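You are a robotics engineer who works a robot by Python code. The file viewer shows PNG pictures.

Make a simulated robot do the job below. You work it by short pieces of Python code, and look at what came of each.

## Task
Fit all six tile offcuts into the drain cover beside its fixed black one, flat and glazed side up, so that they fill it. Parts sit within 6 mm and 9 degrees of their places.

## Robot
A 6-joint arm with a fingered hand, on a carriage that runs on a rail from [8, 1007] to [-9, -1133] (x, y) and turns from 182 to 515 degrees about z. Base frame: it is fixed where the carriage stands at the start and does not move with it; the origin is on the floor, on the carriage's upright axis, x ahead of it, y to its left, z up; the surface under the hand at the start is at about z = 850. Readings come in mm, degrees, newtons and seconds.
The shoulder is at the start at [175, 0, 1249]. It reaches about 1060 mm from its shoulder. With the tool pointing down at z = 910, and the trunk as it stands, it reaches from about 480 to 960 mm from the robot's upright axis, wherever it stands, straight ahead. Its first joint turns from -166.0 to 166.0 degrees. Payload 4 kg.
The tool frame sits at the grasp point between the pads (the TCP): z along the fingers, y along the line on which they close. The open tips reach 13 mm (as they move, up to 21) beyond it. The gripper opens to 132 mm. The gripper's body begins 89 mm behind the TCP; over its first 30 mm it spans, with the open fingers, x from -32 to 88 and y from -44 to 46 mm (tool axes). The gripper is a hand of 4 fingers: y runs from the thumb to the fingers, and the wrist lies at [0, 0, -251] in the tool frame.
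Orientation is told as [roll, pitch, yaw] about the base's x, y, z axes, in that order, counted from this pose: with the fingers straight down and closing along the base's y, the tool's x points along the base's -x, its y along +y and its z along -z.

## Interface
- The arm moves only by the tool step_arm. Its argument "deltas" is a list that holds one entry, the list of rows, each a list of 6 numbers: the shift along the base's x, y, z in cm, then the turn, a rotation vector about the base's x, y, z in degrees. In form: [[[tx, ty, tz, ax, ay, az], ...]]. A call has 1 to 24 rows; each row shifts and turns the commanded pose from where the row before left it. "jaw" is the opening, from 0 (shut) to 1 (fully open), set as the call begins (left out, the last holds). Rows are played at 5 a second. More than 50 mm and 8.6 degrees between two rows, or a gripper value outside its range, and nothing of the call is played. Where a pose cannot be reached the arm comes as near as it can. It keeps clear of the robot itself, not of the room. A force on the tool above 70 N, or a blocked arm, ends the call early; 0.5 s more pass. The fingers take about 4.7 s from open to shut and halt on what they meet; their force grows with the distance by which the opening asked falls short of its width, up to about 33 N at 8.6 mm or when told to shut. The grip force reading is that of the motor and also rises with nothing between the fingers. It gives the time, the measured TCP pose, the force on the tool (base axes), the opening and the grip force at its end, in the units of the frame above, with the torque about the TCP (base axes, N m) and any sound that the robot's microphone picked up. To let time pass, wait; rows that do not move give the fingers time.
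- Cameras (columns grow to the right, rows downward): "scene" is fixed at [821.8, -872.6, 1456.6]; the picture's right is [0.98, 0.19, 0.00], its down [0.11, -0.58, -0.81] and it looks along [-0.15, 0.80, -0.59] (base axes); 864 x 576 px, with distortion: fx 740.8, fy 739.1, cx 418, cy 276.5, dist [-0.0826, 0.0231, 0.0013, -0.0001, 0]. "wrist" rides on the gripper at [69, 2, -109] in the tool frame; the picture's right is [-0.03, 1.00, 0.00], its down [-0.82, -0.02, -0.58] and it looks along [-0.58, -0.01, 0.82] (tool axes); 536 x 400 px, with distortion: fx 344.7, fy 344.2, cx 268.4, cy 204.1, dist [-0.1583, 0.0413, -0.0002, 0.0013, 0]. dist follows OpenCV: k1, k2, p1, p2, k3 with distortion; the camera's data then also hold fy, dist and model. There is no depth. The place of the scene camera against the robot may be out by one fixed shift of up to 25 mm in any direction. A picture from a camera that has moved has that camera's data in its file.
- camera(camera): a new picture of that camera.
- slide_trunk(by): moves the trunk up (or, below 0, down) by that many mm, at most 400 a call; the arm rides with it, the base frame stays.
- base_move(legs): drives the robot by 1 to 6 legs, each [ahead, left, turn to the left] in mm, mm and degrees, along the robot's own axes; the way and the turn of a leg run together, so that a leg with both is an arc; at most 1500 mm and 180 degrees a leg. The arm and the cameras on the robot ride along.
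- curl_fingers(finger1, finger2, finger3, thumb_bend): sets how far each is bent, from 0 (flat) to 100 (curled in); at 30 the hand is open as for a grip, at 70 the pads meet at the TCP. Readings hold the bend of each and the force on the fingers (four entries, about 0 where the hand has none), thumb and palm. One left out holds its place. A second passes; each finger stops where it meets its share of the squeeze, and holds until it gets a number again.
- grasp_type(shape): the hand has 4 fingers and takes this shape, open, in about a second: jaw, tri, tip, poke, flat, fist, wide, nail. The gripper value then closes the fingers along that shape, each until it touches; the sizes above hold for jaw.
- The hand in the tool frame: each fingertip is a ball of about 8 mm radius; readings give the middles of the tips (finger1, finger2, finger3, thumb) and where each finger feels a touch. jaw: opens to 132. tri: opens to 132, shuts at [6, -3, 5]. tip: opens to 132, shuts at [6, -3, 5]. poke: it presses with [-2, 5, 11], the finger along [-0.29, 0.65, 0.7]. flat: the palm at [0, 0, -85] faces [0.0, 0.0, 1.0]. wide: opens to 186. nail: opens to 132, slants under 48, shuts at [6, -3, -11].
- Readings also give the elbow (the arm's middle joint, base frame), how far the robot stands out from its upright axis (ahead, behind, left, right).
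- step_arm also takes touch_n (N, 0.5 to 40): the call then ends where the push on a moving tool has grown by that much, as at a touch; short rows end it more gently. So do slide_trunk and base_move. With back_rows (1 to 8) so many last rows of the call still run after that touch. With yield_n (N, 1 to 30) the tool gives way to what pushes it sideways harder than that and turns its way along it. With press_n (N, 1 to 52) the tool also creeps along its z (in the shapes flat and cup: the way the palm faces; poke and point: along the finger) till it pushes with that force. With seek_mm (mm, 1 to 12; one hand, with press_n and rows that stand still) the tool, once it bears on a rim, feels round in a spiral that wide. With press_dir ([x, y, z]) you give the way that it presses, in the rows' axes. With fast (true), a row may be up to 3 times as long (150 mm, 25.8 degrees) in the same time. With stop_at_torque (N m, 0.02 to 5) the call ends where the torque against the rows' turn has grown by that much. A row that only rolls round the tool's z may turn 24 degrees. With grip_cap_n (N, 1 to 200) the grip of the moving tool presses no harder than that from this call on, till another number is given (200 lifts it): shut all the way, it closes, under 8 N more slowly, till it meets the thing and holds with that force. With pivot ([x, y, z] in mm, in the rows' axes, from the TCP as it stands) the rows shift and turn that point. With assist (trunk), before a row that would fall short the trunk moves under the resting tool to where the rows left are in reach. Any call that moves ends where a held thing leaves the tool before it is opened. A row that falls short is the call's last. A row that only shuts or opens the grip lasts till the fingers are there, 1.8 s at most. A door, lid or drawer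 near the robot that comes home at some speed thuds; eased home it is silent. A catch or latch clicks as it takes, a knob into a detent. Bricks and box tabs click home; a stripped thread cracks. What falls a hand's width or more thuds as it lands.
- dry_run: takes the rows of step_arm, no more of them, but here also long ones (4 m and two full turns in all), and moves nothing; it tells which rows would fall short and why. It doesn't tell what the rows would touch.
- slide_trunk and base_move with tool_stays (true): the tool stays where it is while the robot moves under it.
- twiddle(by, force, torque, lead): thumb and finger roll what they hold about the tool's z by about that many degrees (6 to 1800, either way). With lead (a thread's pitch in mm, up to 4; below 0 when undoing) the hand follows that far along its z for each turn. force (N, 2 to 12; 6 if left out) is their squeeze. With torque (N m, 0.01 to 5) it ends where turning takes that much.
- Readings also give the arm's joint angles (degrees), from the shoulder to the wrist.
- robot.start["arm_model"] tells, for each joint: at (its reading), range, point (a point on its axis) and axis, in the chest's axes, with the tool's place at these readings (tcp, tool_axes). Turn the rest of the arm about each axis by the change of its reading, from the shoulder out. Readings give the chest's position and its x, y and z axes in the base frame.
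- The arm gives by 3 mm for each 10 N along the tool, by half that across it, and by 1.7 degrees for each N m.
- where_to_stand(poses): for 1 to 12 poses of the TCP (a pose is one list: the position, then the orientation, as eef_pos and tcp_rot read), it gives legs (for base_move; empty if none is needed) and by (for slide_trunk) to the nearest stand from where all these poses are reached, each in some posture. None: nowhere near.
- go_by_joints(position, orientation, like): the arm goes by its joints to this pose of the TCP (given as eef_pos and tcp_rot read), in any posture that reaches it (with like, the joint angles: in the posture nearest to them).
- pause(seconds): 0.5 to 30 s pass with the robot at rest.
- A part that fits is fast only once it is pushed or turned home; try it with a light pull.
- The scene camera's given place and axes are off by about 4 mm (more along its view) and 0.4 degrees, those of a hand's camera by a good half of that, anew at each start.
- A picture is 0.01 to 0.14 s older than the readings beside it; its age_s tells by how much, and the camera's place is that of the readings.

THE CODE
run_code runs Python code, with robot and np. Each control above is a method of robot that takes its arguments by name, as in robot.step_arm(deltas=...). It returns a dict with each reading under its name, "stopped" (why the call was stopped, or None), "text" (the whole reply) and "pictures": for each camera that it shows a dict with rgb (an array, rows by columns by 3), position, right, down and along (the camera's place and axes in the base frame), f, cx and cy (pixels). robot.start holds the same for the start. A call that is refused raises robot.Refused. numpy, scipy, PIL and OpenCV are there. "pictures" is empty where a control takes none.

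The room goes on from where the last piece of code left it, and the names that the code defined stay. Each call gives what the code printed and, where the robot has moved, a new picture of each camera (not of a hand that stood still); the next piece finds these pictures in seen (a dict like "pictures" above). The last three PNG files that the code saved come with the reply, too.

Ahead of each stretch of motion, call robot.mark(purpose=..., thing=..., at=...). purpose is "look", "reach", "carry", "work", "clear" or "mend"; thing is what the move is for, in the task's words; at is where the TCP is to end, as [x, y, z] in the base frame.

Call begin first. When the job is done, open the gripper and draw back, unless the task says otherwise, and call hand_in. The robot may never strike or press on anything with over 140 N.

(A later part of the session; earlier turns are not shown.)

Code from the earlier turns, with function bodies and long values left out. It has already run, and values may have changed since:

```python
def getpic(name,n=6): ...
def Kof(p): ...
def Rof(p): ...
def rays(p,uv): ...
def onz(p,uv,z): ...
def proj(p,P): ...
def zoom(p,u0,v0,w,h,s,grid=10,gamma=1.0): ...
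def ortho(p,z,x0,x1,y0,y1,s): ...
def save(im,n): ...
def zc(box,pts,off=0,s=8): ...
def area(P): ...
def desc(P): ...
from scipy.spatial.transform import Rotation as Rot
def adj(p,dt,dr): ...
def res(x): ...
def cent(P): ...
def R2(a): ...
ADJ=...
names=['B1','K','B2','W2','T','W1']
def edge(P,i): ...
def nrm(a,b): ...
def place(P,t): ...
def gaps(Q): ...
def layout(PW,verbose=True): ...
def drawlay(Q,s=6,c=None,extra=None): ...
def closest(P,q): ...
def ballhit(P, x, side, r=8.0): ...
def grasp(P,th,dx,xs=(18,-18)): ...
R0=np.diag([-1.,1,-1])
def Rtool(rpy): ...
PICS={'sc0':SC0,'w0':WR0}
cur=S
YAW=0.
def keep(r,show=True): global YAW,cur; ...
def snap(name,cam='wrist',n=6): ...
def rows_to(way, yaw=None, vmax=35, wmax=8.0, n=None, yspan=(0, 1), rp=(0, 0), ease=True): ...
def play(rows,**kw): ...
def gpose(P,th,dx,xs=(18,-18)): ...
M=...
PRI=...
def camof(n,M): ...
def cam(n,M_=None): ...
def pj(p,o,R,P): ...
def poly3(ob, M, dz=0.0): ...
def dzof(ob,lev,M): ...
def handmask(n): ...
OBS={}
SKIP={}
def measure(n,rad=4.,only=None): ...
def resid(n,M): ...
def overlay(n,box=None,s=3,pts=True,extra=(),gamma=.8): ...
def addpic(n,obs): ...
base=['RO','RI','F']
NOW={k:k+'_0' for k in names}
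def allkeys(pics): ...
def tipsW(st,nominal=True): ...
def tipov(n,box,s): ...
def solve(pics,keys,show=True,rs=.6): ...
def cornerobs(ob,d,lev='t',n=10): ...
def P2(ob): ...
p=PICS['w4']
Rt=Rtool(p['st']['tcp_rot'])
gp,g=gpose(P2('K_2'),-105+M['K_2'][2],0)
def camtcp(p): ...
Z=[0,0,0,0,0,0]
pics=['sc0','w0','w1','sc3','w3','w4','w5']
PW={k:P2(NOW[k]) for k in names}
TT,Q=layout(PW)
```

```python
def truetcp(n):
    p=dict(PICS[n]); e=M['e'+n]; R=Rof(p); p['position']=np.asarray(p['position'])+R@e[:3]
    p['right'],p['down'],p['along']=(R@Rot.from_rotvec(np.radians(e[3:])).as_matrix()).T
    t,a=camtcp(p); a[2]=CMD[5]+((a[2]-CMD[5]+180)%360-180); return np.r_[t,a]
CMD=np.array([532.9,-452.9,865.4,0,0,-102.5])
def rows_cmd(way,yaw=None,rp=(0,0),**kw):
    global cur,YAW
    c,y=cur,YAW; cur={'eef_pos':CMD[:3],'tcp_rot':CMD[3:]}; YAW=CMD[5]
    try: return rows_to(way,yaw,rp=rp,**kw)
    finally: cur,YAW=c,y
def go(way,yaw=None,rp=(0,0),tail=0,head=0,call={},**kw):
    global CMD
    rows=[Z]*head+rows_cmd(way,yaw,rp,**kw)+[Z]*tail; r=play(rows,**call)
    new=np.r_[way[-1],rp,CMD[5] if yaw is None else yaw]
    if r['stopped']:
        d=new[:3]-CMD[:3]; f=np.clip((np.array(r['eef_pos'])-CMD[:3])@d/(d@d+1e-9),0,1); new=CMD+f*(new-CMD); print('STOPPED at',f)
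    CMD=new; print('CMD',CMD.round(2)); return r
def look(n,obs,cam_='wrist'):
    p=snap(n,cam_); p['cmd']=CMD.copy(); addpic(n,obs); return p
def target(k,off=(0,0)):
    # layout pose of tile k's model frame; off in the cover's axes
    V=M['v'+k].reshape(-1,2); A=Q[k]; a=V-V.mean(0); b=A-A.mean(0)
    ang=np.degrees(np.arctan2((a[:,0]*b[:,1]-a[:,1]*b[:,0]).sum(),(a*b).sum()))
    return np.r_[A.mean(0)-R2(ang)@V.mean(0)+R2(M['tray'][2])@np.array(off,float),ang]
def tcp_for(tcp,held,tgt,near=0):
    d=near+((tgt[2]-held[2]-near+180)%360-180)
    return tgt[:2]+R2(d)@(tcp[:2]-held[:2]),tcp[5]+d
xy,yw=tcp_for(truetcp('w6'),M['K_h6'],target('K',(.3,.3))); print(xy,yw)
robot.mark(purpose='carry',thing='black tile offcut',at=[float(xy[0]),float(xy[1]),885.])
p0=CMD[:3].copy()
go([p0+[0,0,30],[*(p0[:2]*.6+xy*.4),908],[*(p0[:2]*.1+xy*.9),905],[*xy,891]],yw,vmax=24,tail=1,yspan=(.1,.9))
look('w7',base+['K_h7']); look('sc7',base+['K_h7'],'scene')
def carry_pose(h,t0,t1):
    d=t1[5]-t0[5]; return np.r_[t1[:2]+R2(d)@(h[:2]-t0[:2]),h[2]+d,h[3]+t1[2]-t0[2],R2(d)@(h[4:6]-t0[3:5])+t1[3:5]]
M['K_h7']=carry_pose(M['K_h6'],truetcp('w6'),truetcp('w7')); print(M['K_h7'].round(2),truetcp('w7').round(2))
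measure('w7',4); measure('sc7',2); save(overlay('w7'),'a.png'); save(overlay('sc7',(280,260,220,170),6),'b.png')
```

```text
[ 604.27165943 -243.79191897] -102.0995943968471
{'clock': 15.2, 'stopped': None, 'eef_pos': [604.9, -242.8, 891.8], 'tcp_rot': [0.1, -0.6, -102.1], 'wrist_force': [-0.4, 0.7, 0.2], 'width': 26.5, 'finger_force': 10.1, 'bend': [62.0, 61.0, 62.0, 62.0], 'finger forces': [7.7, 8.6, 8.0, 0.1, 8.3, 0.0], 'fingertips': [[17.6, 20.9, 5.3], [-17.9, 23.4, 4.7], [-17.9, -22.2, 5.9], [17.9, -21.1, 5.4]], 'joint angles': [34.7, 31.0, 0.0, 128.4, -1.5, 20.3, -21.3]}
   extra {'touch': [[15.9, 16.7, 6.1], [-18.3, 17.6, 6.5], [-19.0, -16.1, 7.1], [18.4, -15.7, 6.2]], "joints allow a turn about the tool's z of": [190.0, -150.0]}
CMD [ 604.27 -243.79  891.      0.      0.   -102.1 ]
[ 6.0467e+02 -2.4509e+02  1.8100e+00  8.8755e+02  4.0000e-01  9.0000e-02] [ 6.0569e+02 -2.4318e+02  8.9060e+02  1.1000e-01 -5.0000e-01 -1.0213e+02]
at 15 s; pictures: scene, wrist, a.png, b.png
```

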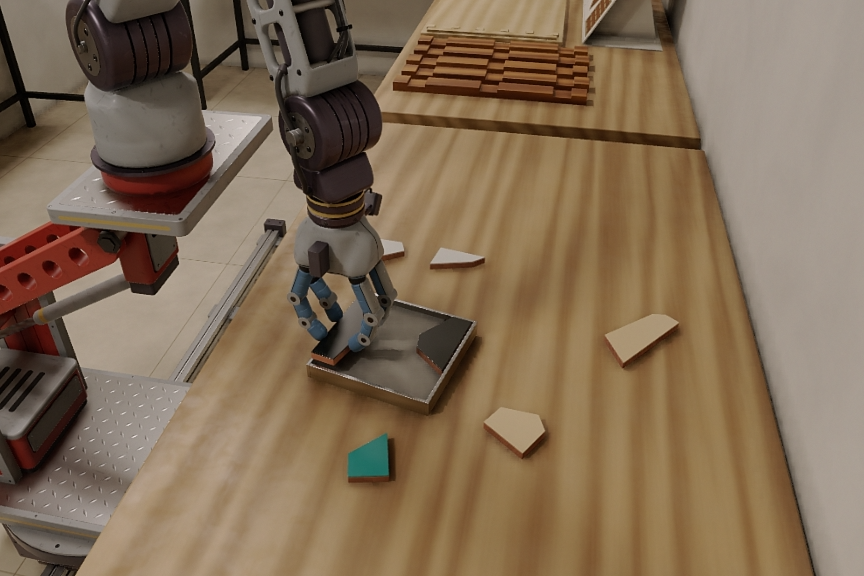

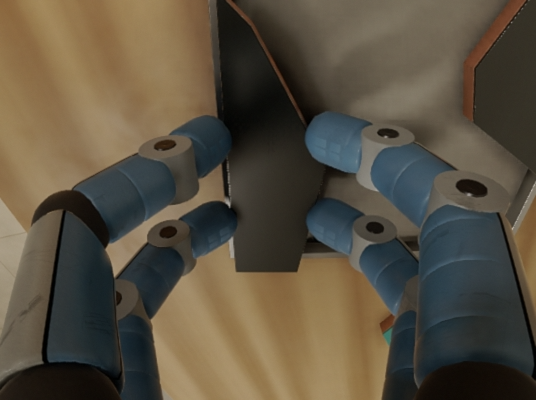

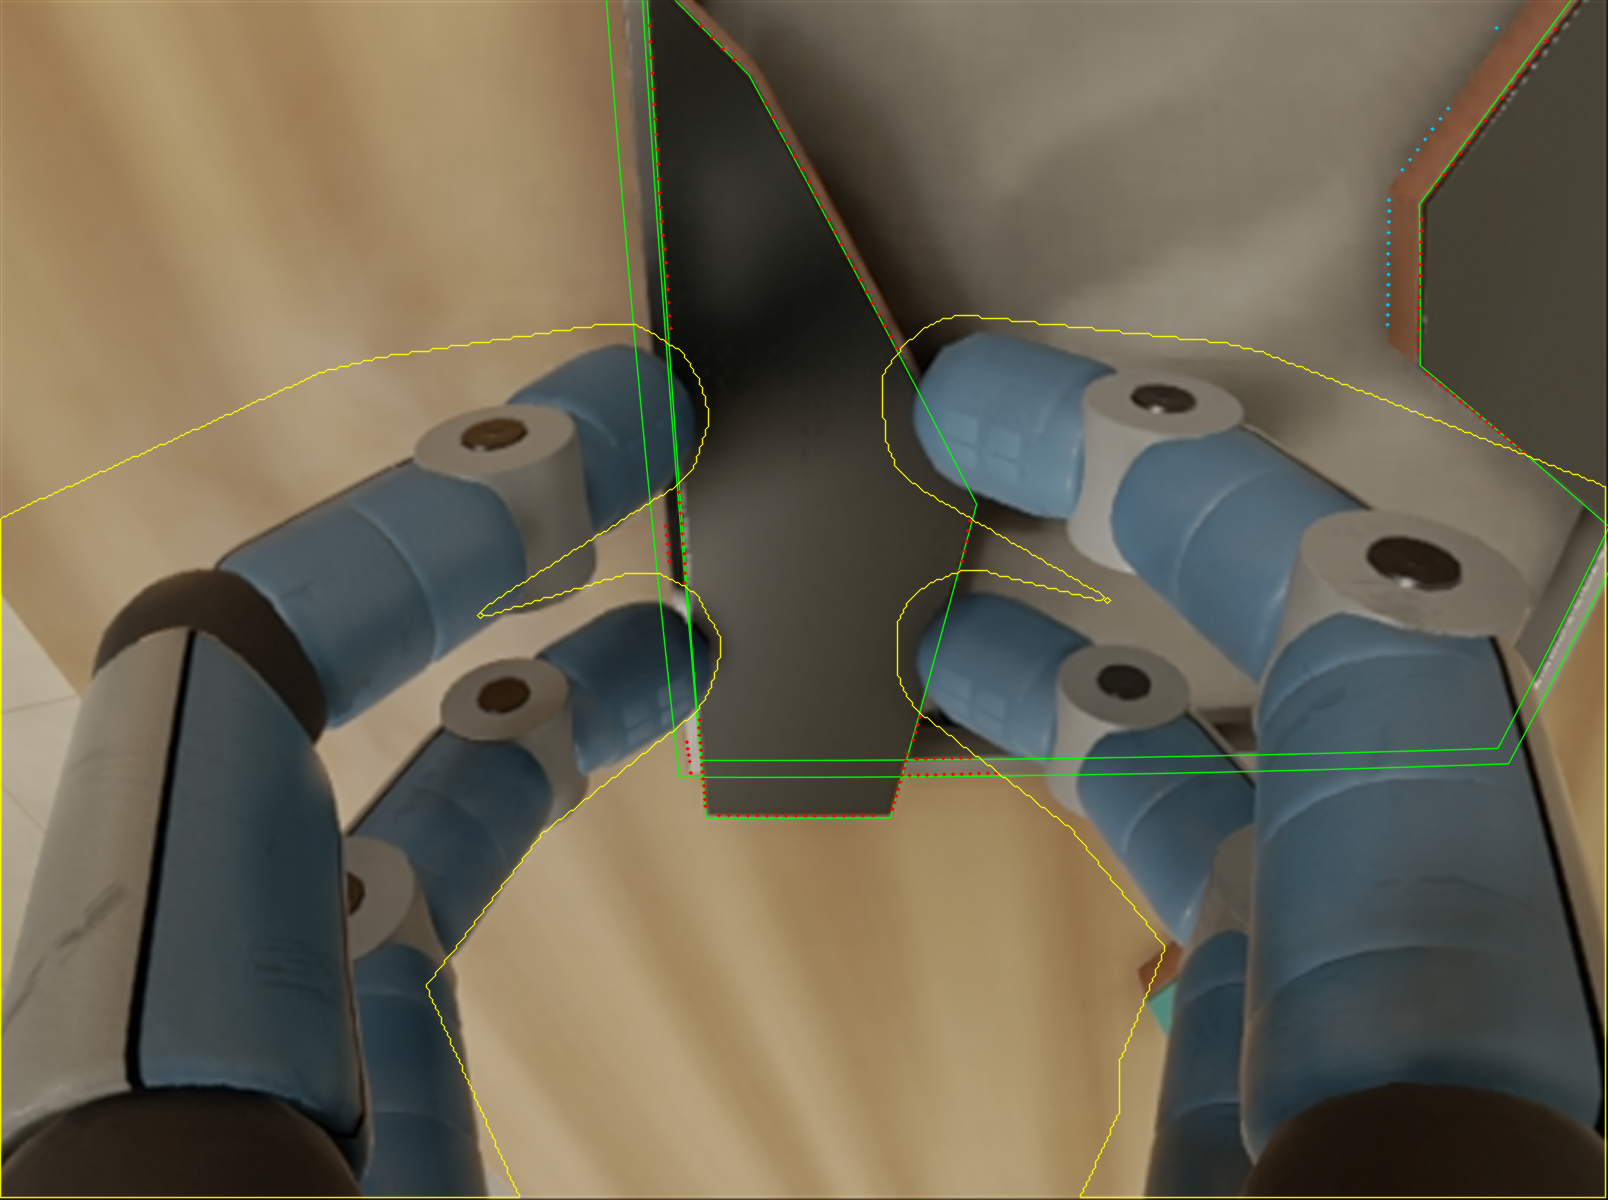

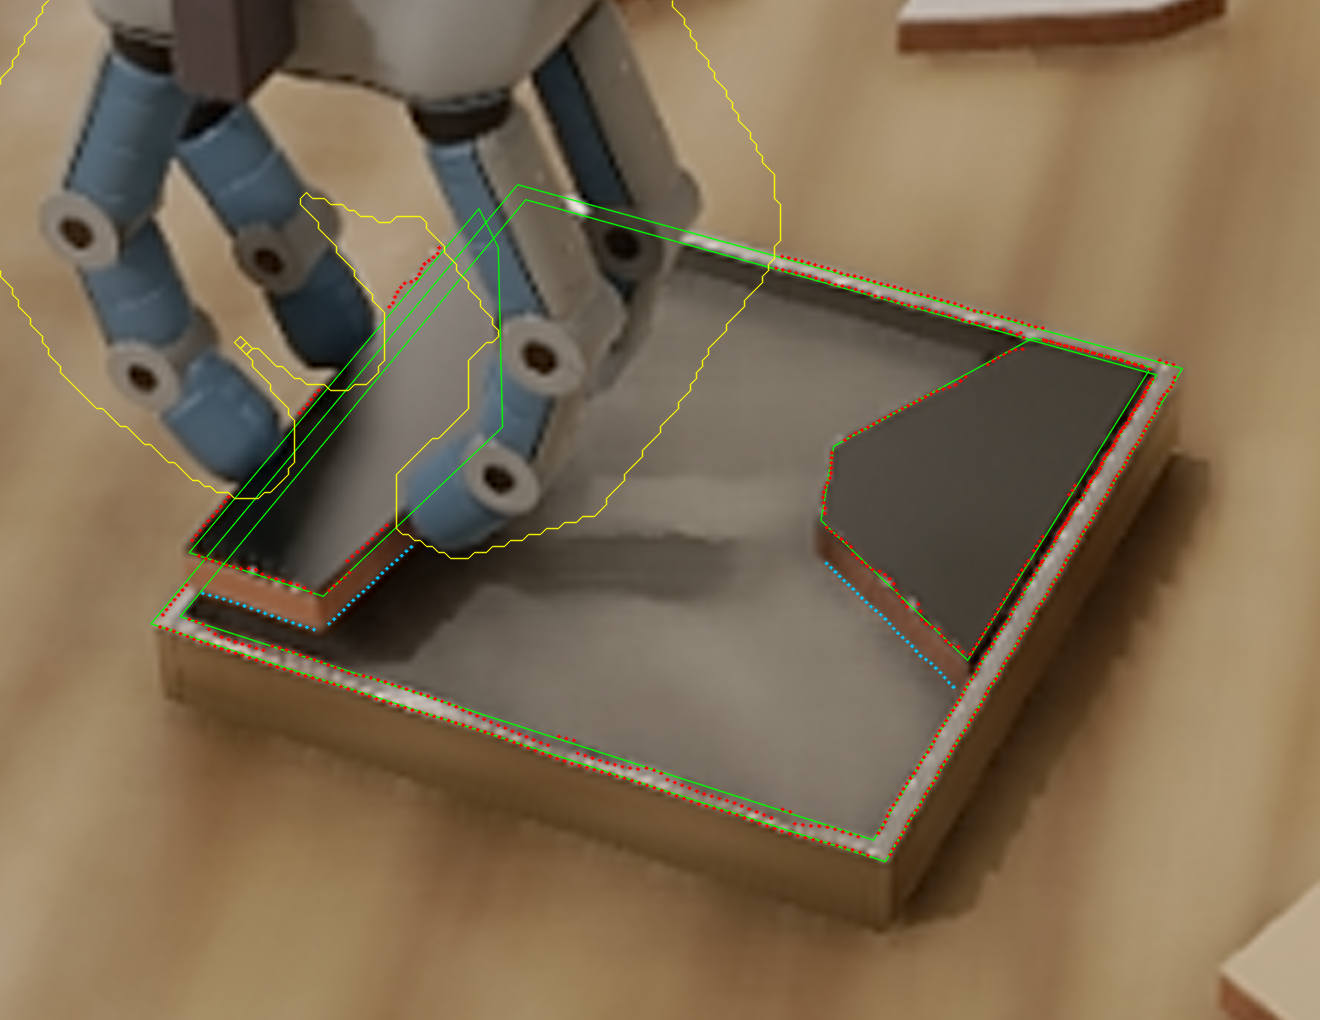

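```python
np.set_printoptions(suppress=True,linewidth=160)
PRI['zt']=([851.7],[.7])
PRI['K_h7']=(M['K_h7'].copy(),np.r_[1.5,1.5,.5,1,.7,.7])
SKIP['sc7']={('F',3,'g'),('F',3,'b'),('RI',1,'t'),('K_h7',0,'t')}
M['ew7'][0]=-1.0; M['K_h7'][:2]+=Rof(PICS['w7'])[:2,0]*-1.0
pics=['sc0','w0','w1','sc3','w3','w4','w5','w7','sc7']
for it in range(3):
    for n in pics: measure(n,(5 if it==0 and n=='w7' else 3) if n[0]=='w' else 2)
    solve(pics,allkeys(pics),it==2,[2,1,.6][it])
save(overlay('w7'),'a.png'); save(zoom(PICS['w7'],190,0,170,290,4,20,.7),'b.png')
def relayout(v=True):
    global PW,TT,Q
    PW={k:P2(k+'_0') for k in names}; PW.update({k:P2(k) for k in base}); TT,Q=layout(PW,v)
def gapsof(k,P,others=None):
    QQ=dict(Q); QQ.update({j:P2(o) for j,o in NOW.items() if '_in' in o}); QQ.update(others or {}); QQ[k]=P
    return {(b if a==k else a)+str(j if a==k else i):g.round(1).tolist() for (a,i,b,j),g in zip(ADJ,gaps(QQ)) if k in(a,b)}
relayout(); print(gapsof('K',P2('K_h7'))); print(target('K'),truetcp('w7'))
```

```text
sc [-14.69, -5.6, -13.37, -0.1, -0.04, -0.43] +- [1.49, 1.16, 1.5, 0.09, 0.08, 0.09]
wm [0.09, -0.51, 0.55, 0.11, -0.25, 0.23] +- [0.47, 0.42, 0.54, 0.08, 0.1, 0.1]
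zt [852.05] +- [0.53]
h [9.43] +- [0.19]
gl [0.2] +- [0.15]
tray [663.24, -238.27, -13.83] +- [0.4, 0.43, 0.11]
ai [71.34] +- [0.15]
ao [75.34] +- [0.14]
hr [18.93] +- [0.25]
hf [11.05] +- [0.28]
B1_0 [951.42, -160.01, -0.51] +- [1.06, 1.16, 0.84]
K_0 [491.64, -372.5, -0.5] +- [0.67, 0.69, 0.43]
B2_0 [813.44, -336.37, -0.36] +- [0.86, 0.89, 1.26]
W2_0 [704.83, -36.85, -0.52] +- [1.06, 1.18, 1.41]
T_0 [672.66, -405.18, -0.16] +- [0.84, 0.85, 1.42]
W1_0 [594.39, -27.75, -0.74] +- [0.98, 1.16, 1.28]
ew0 [0.26, -0.16, 0.39, 0.09, -0.02, 0.03]
ew1 [-0.17, 0.2, -0.49, -0.14, -0.01, 0.01]
K_2 [532.73, -453.83, 2.58] +- [0.67, 0.68, 0.43]
ew3 [-0.15, -0.26, 0.11, 0.04, -0.02, -0.02]
ew4 [0.41, -0.12, 0.04, 0.02, 0.05, 0.0]
ew5 [-0.12, 0.26, 0.09, -0.04, -0.03, 0.02]
ew7 [-0.12, 0.12, -0.21, -0.01, -0.0, -0.0]
K_h7 [604.25, -245.15, 1.71, 886.99, 0.73, -0.37] +- [0.69, 0.69, 0.42, 0.59, 0.46, 0.51]
{'sc0': (1996, 0.09), 'w0': (944, 0.12), 'w1': (712, 0.1), 'sc3': (220, 0.23), 'w3': (122, 0.23), 'w4': (152, 0.11), 'w5': (169, 0.2), 'w7': (238, 0.17), 'sc7': (583, 0.15)}
gap [2.52 0.62] rms 0.22
{'B1': array([ 661.1, -184.2,  116. ]), 'K': array([ 604. , -246.4,    2.3]), 'B2': array([ 639.2, -278.2,  -72.2]), 'W2': array([ 694.5, -302.8,  177.7]), 'T': array([ 686.5, -269.1,  -91. ]), 'W1': array([ 651.5, -224.7,  -18. ])}
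{'B13': [2.2, 1.5], 'RI0': [0.9, 0.4], 'RI1': [2.5, 2.4], 'B21': [3.0, 2.8], 'W10': [2.1, 1.9]}
[ 604.07444163 -246.73640528    1.75170725] [ 605.56613187 -243.14265058  890.85511351    0.10437967   -0.51229445 -102.12929125]
at 15 s; pictures: a.png, b.png
```

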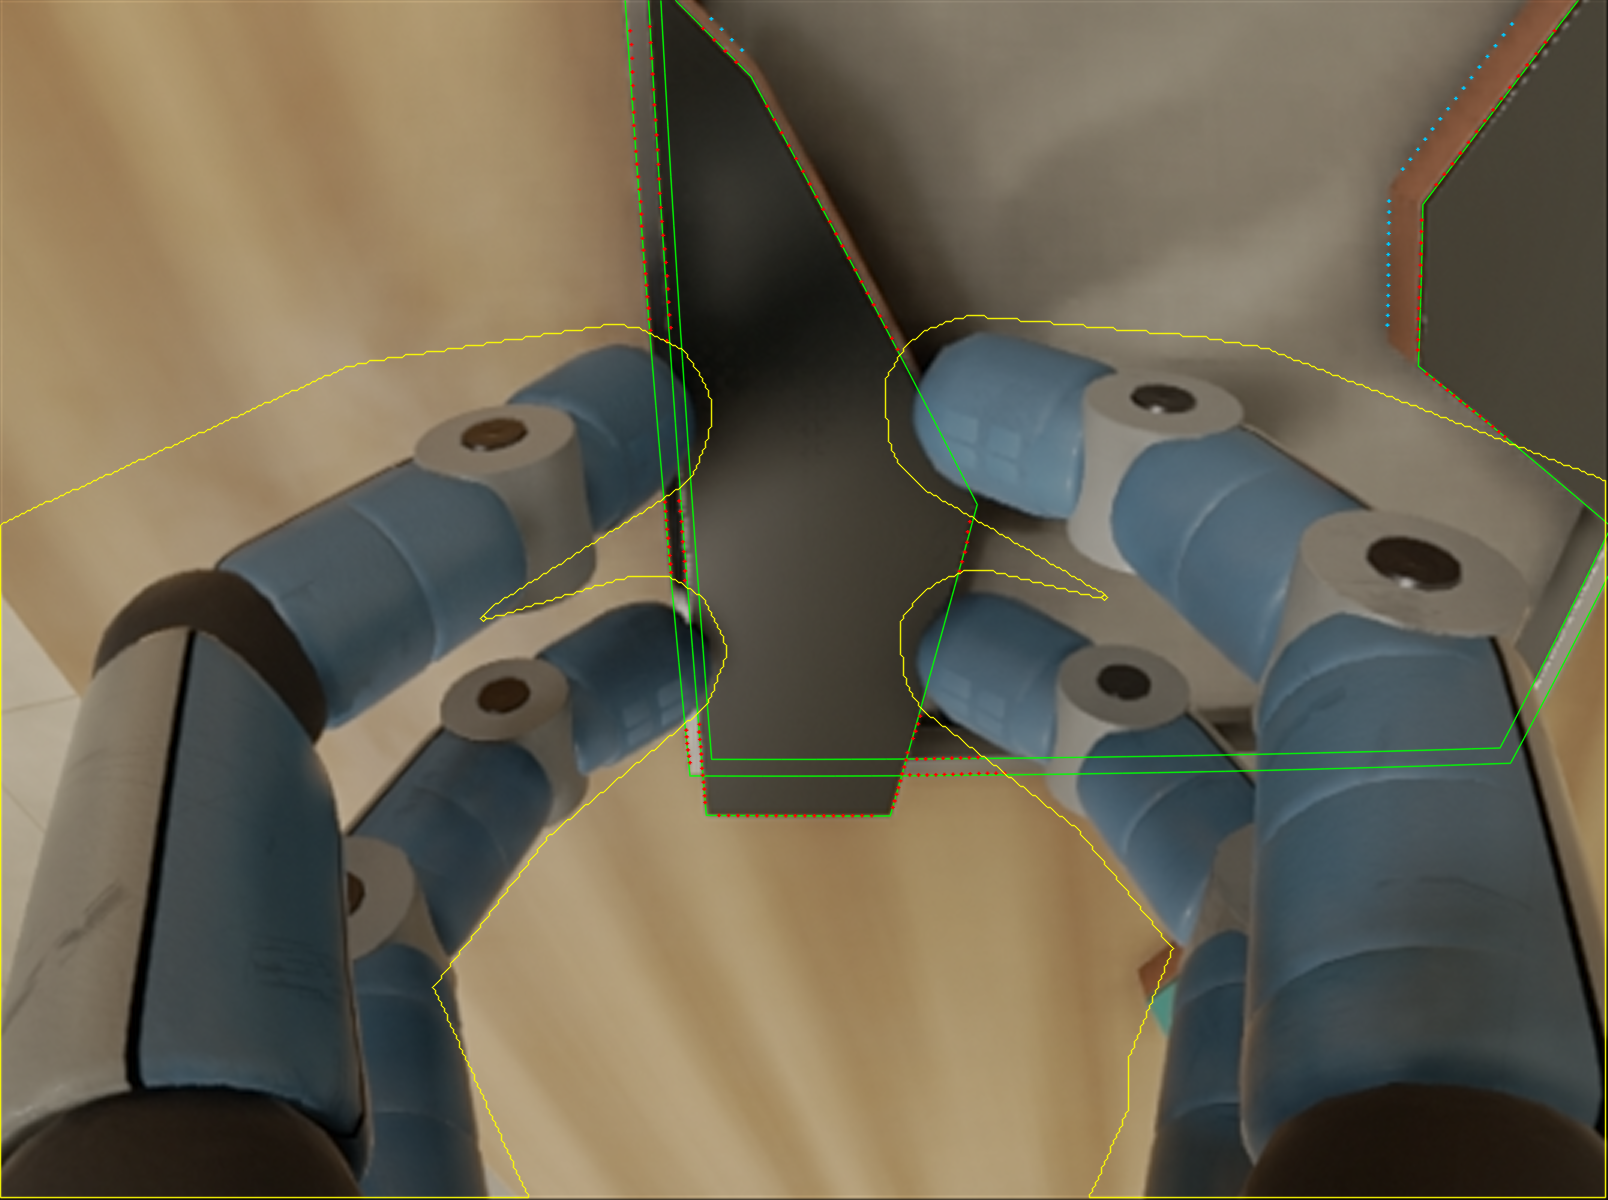

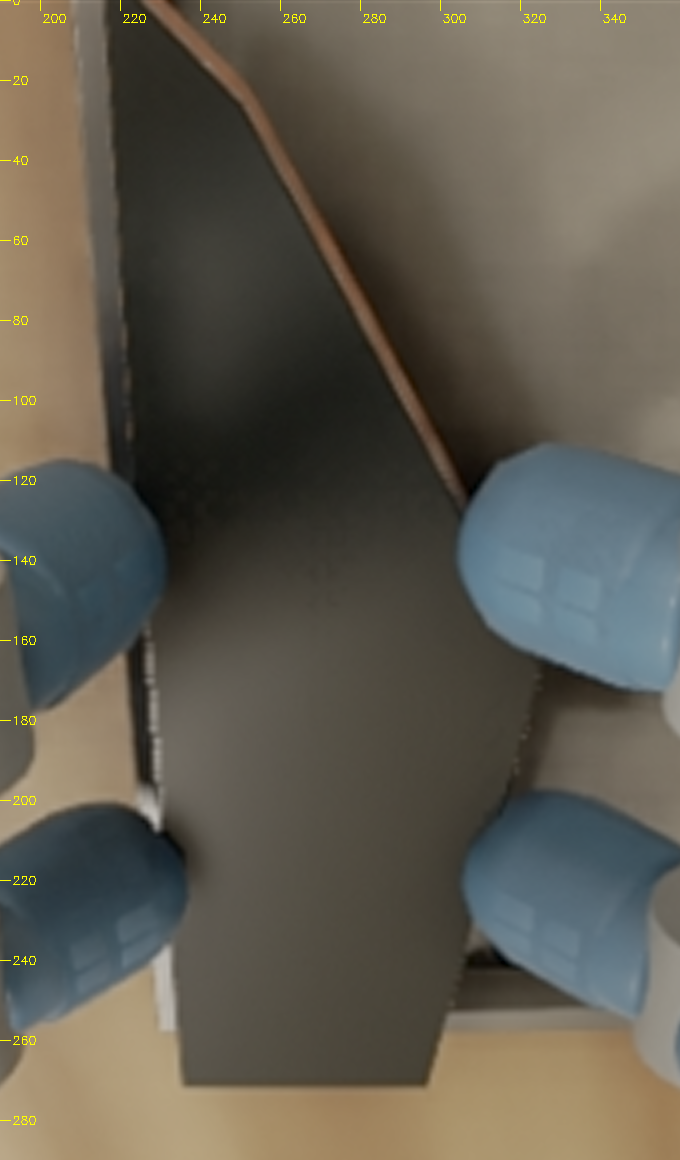

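```python
def inhand(k,n,prev,prevn,scene=True,extra=()):
    # new pictures with tile k in the hand; fit hand pose and tile pose
    ob=k+'_h'+n; obs=base+[o for o in NOW.values() if '_in' in o]+[ob]+list(extra)
    look('w'+n,obs); ps=['w'+n]
    if scene: look('sc'+n,obs,'scene'); SKIP['sc'+n]={('F',3,'g'),('F',3,'b'),('RI',1,'t')}; ps.append('sc'+n)
    for rad in(5,3,2.5):
        M[ob]=carry_pose(M[prev],truetcp(prevn),truetcp('w'+n)) if rad>2.9 else M[ob]
        PRI[ob]=(carry_pose(M[prev],truetcp(prevn),truetcp('w'+n)),np.r_[1.5,1.5,1,.3,.4,.4])
        for q in ps: measure(q,rad if q[0]=='w' else 2)
        solve(ps,['ew'+n,ob],rad<3,rad/4)
    print('true',truetcp('w'+n).round(2),'err',(truetcp('w'+n)-CMD).round(2)); return ob
go([CMD[:3]+[.25,-1.2,-7.7]],vmax=1.6,ease=False,call=dict(touch_n=1.5))
ob=inhand('K','8','K_h7','w7'); print(gapsof('K',P2(ob)))
save(overlay('w8'),'a.png'); save(np.hstack([zoom(PICS['w8'],190,0,170,290,4,20,.7),zoom(PICS['sc8'],295,270,110,145,8,20,.7)]),'b.png')
```

```text
{'clock': 16.5, 'stopped': None, 'eef_pos': [605.5, -243.5, 883.3], 'tcp_rot': [0.1, -0.5, -102.1], 'wrist_force': [-0.7, -0.4, -1.1], 'width': 26.5, 'finger_force': 10.1, 'bend': [62.0, 61.0, 62.0, 62.0], 'finger forces': [7.6, 8.5, 8.1, 0.0, 8.4, 0.0], 'fingertips': [[17.6, 20.9, 5.3], [-17.9, 23.4, 4.7], [-17.9, -22.2, 5.9], [17.9, -21.1, 5.4]], 'joint angles': [35.0, 32.1, 0.0, 128.4, -1.4, 19.3, -21.6]}
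   extra {'touch': [[15.7, 15.0, 5.6], [-17.6, 16.8, 7.6], [-18.5, -16.1, 7.4], [18.1, -14.7, 6.3]], "joints allow a turn about the tool's z of": [190.0, -150.0]}
CMD [ 604.52 -244.99  883.3     0.      0.   -102.1 ]
ew8 [0.46, 0.63, 0.43, -0.06, 0.03, 0.04]
K_h8 [603.8, -245.97, 1.82, 879.43, 0.56, -0.41] +- [0.09, 0.17, 0.09, 0.19, 0.26, 0.34]
{'w8': (246, 0.34), 'sc8': (587, 0.15)}
true [ 605.12 -243.85  883.62    0.13   -0.5  -102.1 ] err [ 0.6   1.14  0.32  0.13 -0.5  -0.  ]
{'B13': [3.1, 2.3], 'RI0': [0.6, 0.2], 'RI1': [1.6, 1.5], 'B21': [3.0, 3.0], 'W10': [2.7, 2.7]}
at 17 s; pictures: scene, wrist, a.png, b.png
```

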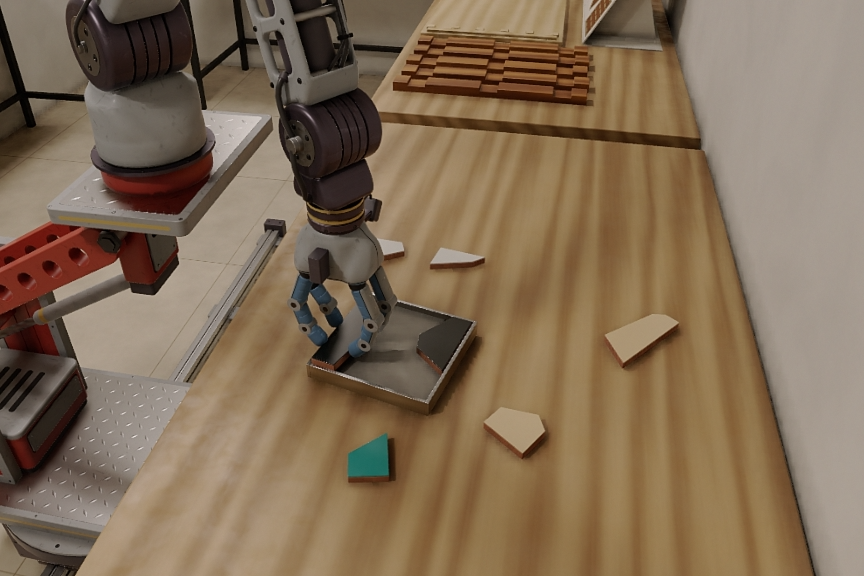

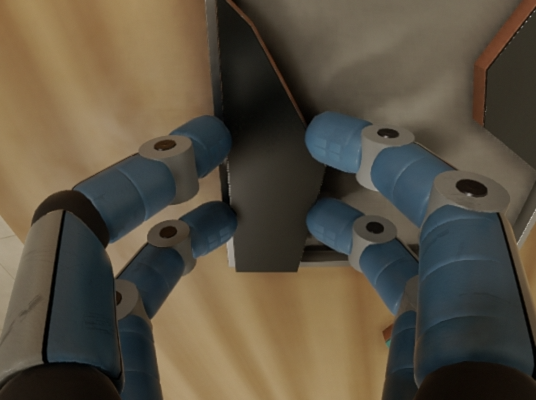

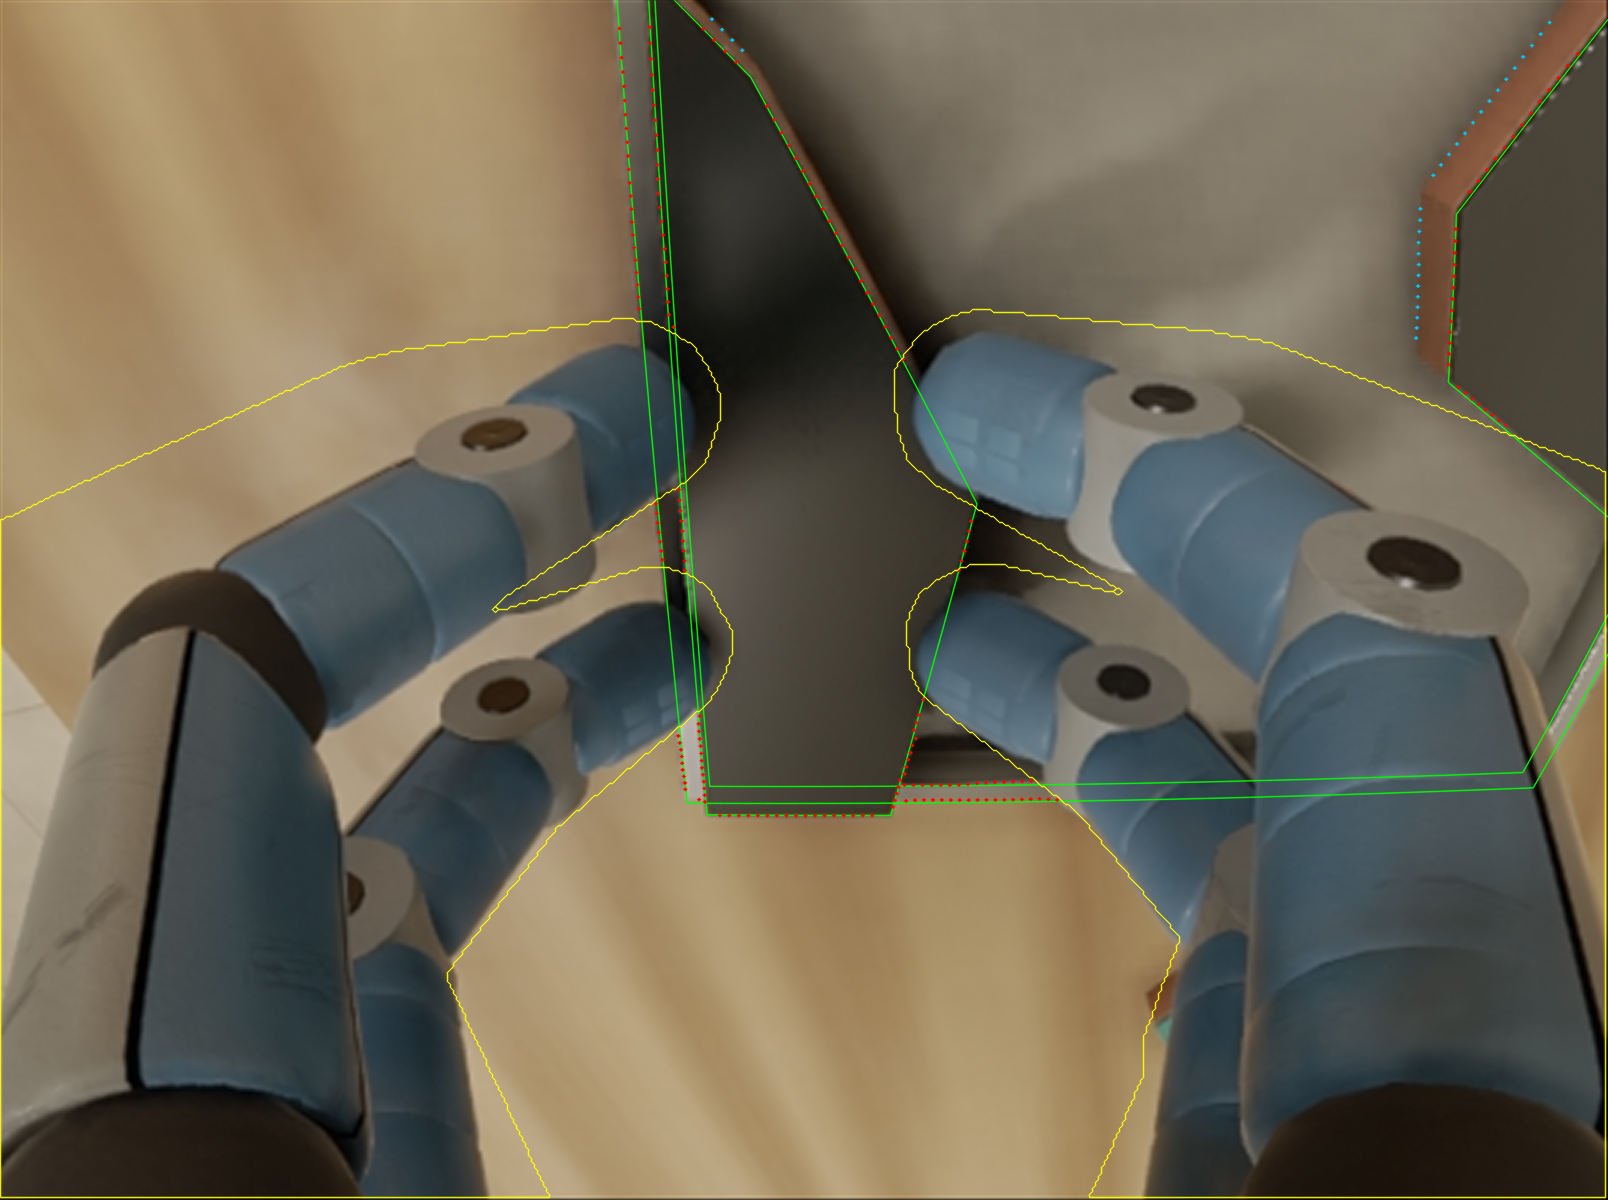

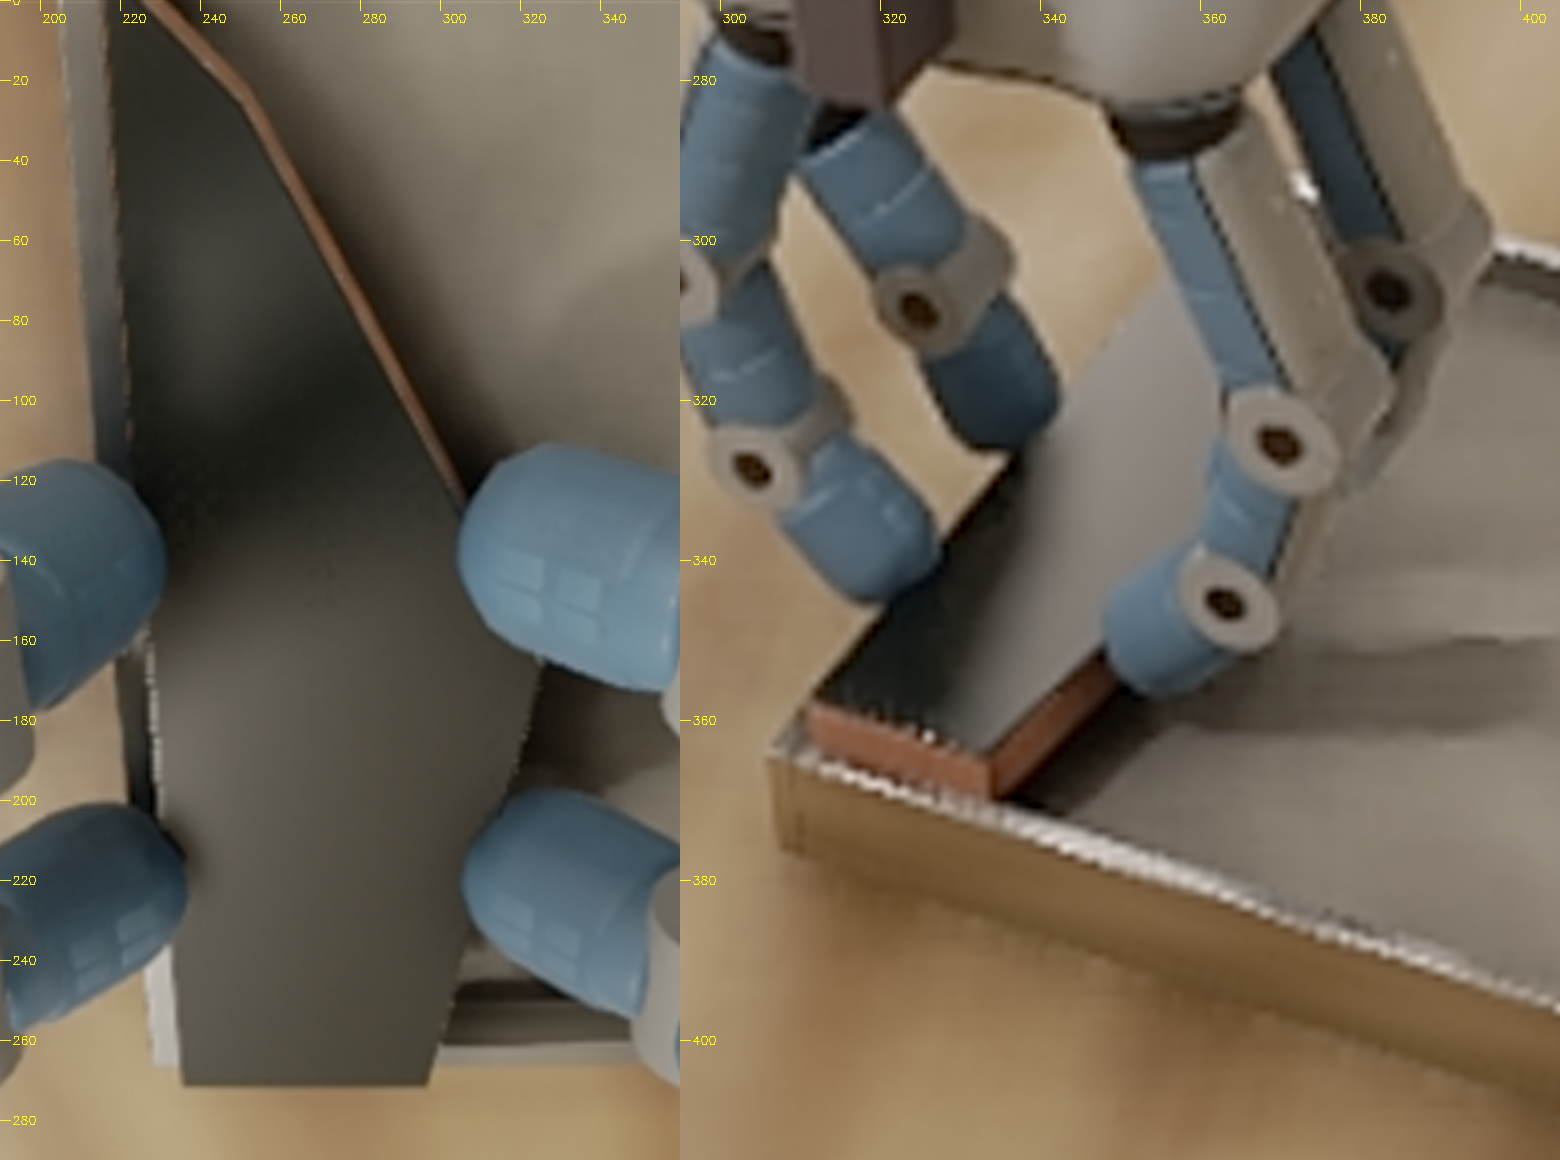

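```python
go([CMD[:3]+[.55,-.35,-4]],vmax=.8,ease=False,call=dict(touch_n=1.5))
ob=inhand('K','9','K_h8','w8'); print(gapsof('K',P2(ob)))
print(cur['moment'])
save(np.hstack([overlay('w9',(190,0,170,290),4),zoom(PICS['sc9'],295,270,110,145,8,20,.7)]),'b.png')
```

```text
{'clock': 17.7, 'stopped': "stopped in row 3: the force on the tool changed by as much as was asked; the commanded pose now lies on the row's line, as far along as the tool got", 'eef_pos': [605.4, -243.6, 883.1], 'tcp_rot': [0.1, -0.6, -102.1], 'wrist_force': [-0.4, 0.2, 0.0], 'width': 26.8, 'finger_force': 10.3, 'bend': [62.0, 61.0, 62.0, 62.0], 'finger forces': [7.8, 8.9, 9.0, 0.1, 8.4, 0.0], 'fingertips': [[17.6, 20.9, 5.3], [-17.9, 23.4, 4.7], [-17.9, -21.1, 5.5], [17.9, -21.1, 5.4]], 'joint angles': [34.9, 32.1, 0.0, 128.4, -1.5, 19.3, -21.5]}
   extra {'touch': [[15.6, 15.9, 6.1], [-17.9, 17.5, 6.9], [-17.7, -16.5, 7.2], [17.6, -14.9, 5.5]], "joints allow a turn about the tool's z of": [190.0, -150.0], 'stopped in row 3': "the force on the tool changed by as much as was asked; the commanded pose now lies on the row's line, as far along as the tool got"}
STOPPED at 0.04845757510397271
CMD [ 604.55 -245.01  883.11    0.      0.   -102.1 ]
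ew9 [0.49, 0.64, 0.44, -0.06, 0.03, 0.04]
K_h9 [603.73, -246.11, 1.88, 878.95, 0.34, -0.44] +- [0.09, 0.17, 0.09, 0.19, 0.25, 0.34]
{'w9': (244, 0.32), 'sc9': (587, 0.15)}
true [ 605.03 -243.92  883.35    0.13   -0.53 -102.11] err [ 0.48  1.09  0.25  0.13 -0.53 -0.01]
{'B13': [3.3, 2.5], 'RI0': [0.5, 0.2], 'RI1': [1.4, 1.4], 'B21': [3.0, 3.0], 'W10': [2.9, 2.8]}
[0.02, 0.02, -0.01]
at 18 s; pictures: scene, wrist, b.png
```

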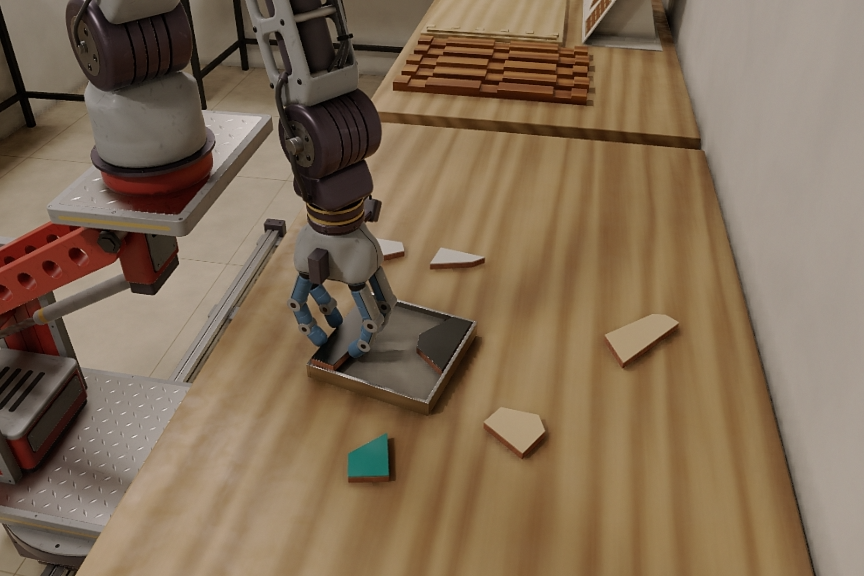

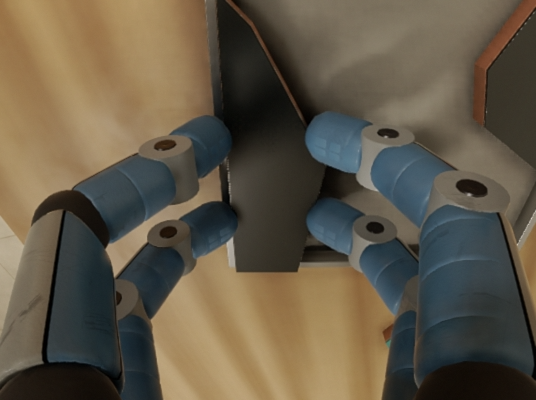

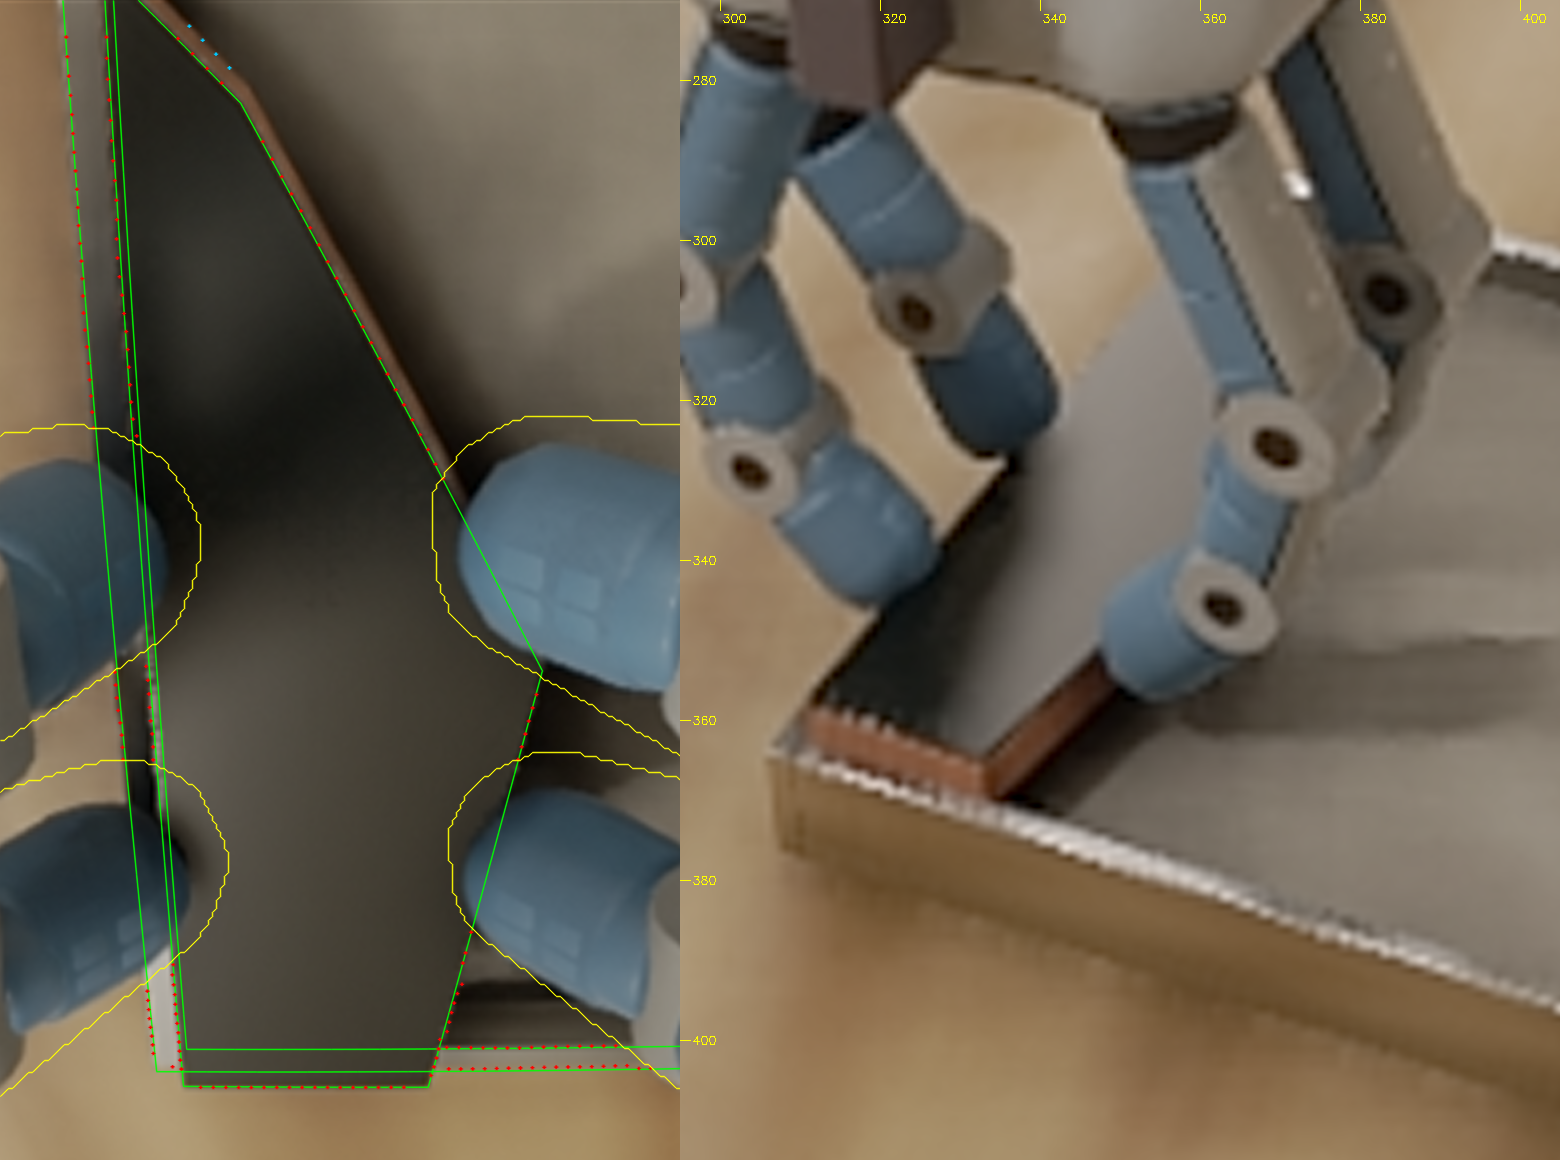

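```python
robot.mark(purpose='clear',thing='black tile offcut',at=[float(v) for v in CMD[:3]])
play([Z]*4,jaw=44/132)
def placed(k,n,held):
    ob=k+'_in'+n; M[ob]=M[held][:3].copy(); NOW[k]=ob; obs=base+[o for o in NOW.values() if '_in' in o]
    look('w'+n,obs); look('sc'+n,obs,'scene'); SKIP['sc'+n]={('F',3,'g'),('F',3,'b'),('RI',1,'t')}; ps=['w'+n,'sc'+n]
    for rad in(5,3,2.5):
        for q in ps: measure(q,rad if q[0]=='w' else 2)
        solve(ps,['ew'+n,ob],rad<3,rad/4)
    print(gapsof(k,P2(ob)),target(k)); return ob
placed('K','10','K_h9')
save(np.hstack([overlay('w10',(170,0,190,290),4),zoom(PICS['w10'],170,0,190,290,4,20,.7)]),'a.png'); save(zoom(PICS['sc10'],295,270,190,145,7,20,.7),'b.png')
```

```text
{'clock': 19.6, 'stopped': None, 'eef_pos': [605.4, -243.6, 883.1], 'tcp_rot': [0.1, -0.5, -102.1], 'wrist_force': [-0.2, -0.1, 0.2], 'width': 43.4, 'finger_force': 0.0, 'bend': [57.0, 57.0, 57.0, 57.0], 'finger forces': [0.0, 0.0, 0.1, 0.0, 0.0, 0.0], 'fingertips': [[17.9, 29.8, 4.6], [-18.4, 30.6, 5.6], [-17.9, -30.2, 4.0], [18.1, -29.5, 5.1]], 'joint angles': [35.0, 32.1, 0.0, 128.4, -1.4, 19.2, -21.6]}
   extra {'mean force': [0.33, -0.13, 0.11], "joints allow a turn about the tool's z of": [190.0, -150.0]}
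ew10 [0.46, 0.27, 0.54, -0.02, 0.04, 0.03]
K_in10 [603.97, -245.92, 2.08] +- [0.08, 0.18, 0.08]
{'w10': (337, 0.42), 'sc10': (704, 0.13)}
{'B13': [3.2, 2.4], 'RI0': [0.4, 0.6], 'RI1': [1.6, 1.7], 'B21': [2.7, 2.9], 'W10': [2.6, 2.7]} [ 604.07444163 -246.73640528    1.75170725]
at 20 s; pictures: scene, wrist, a.png, b.png
```

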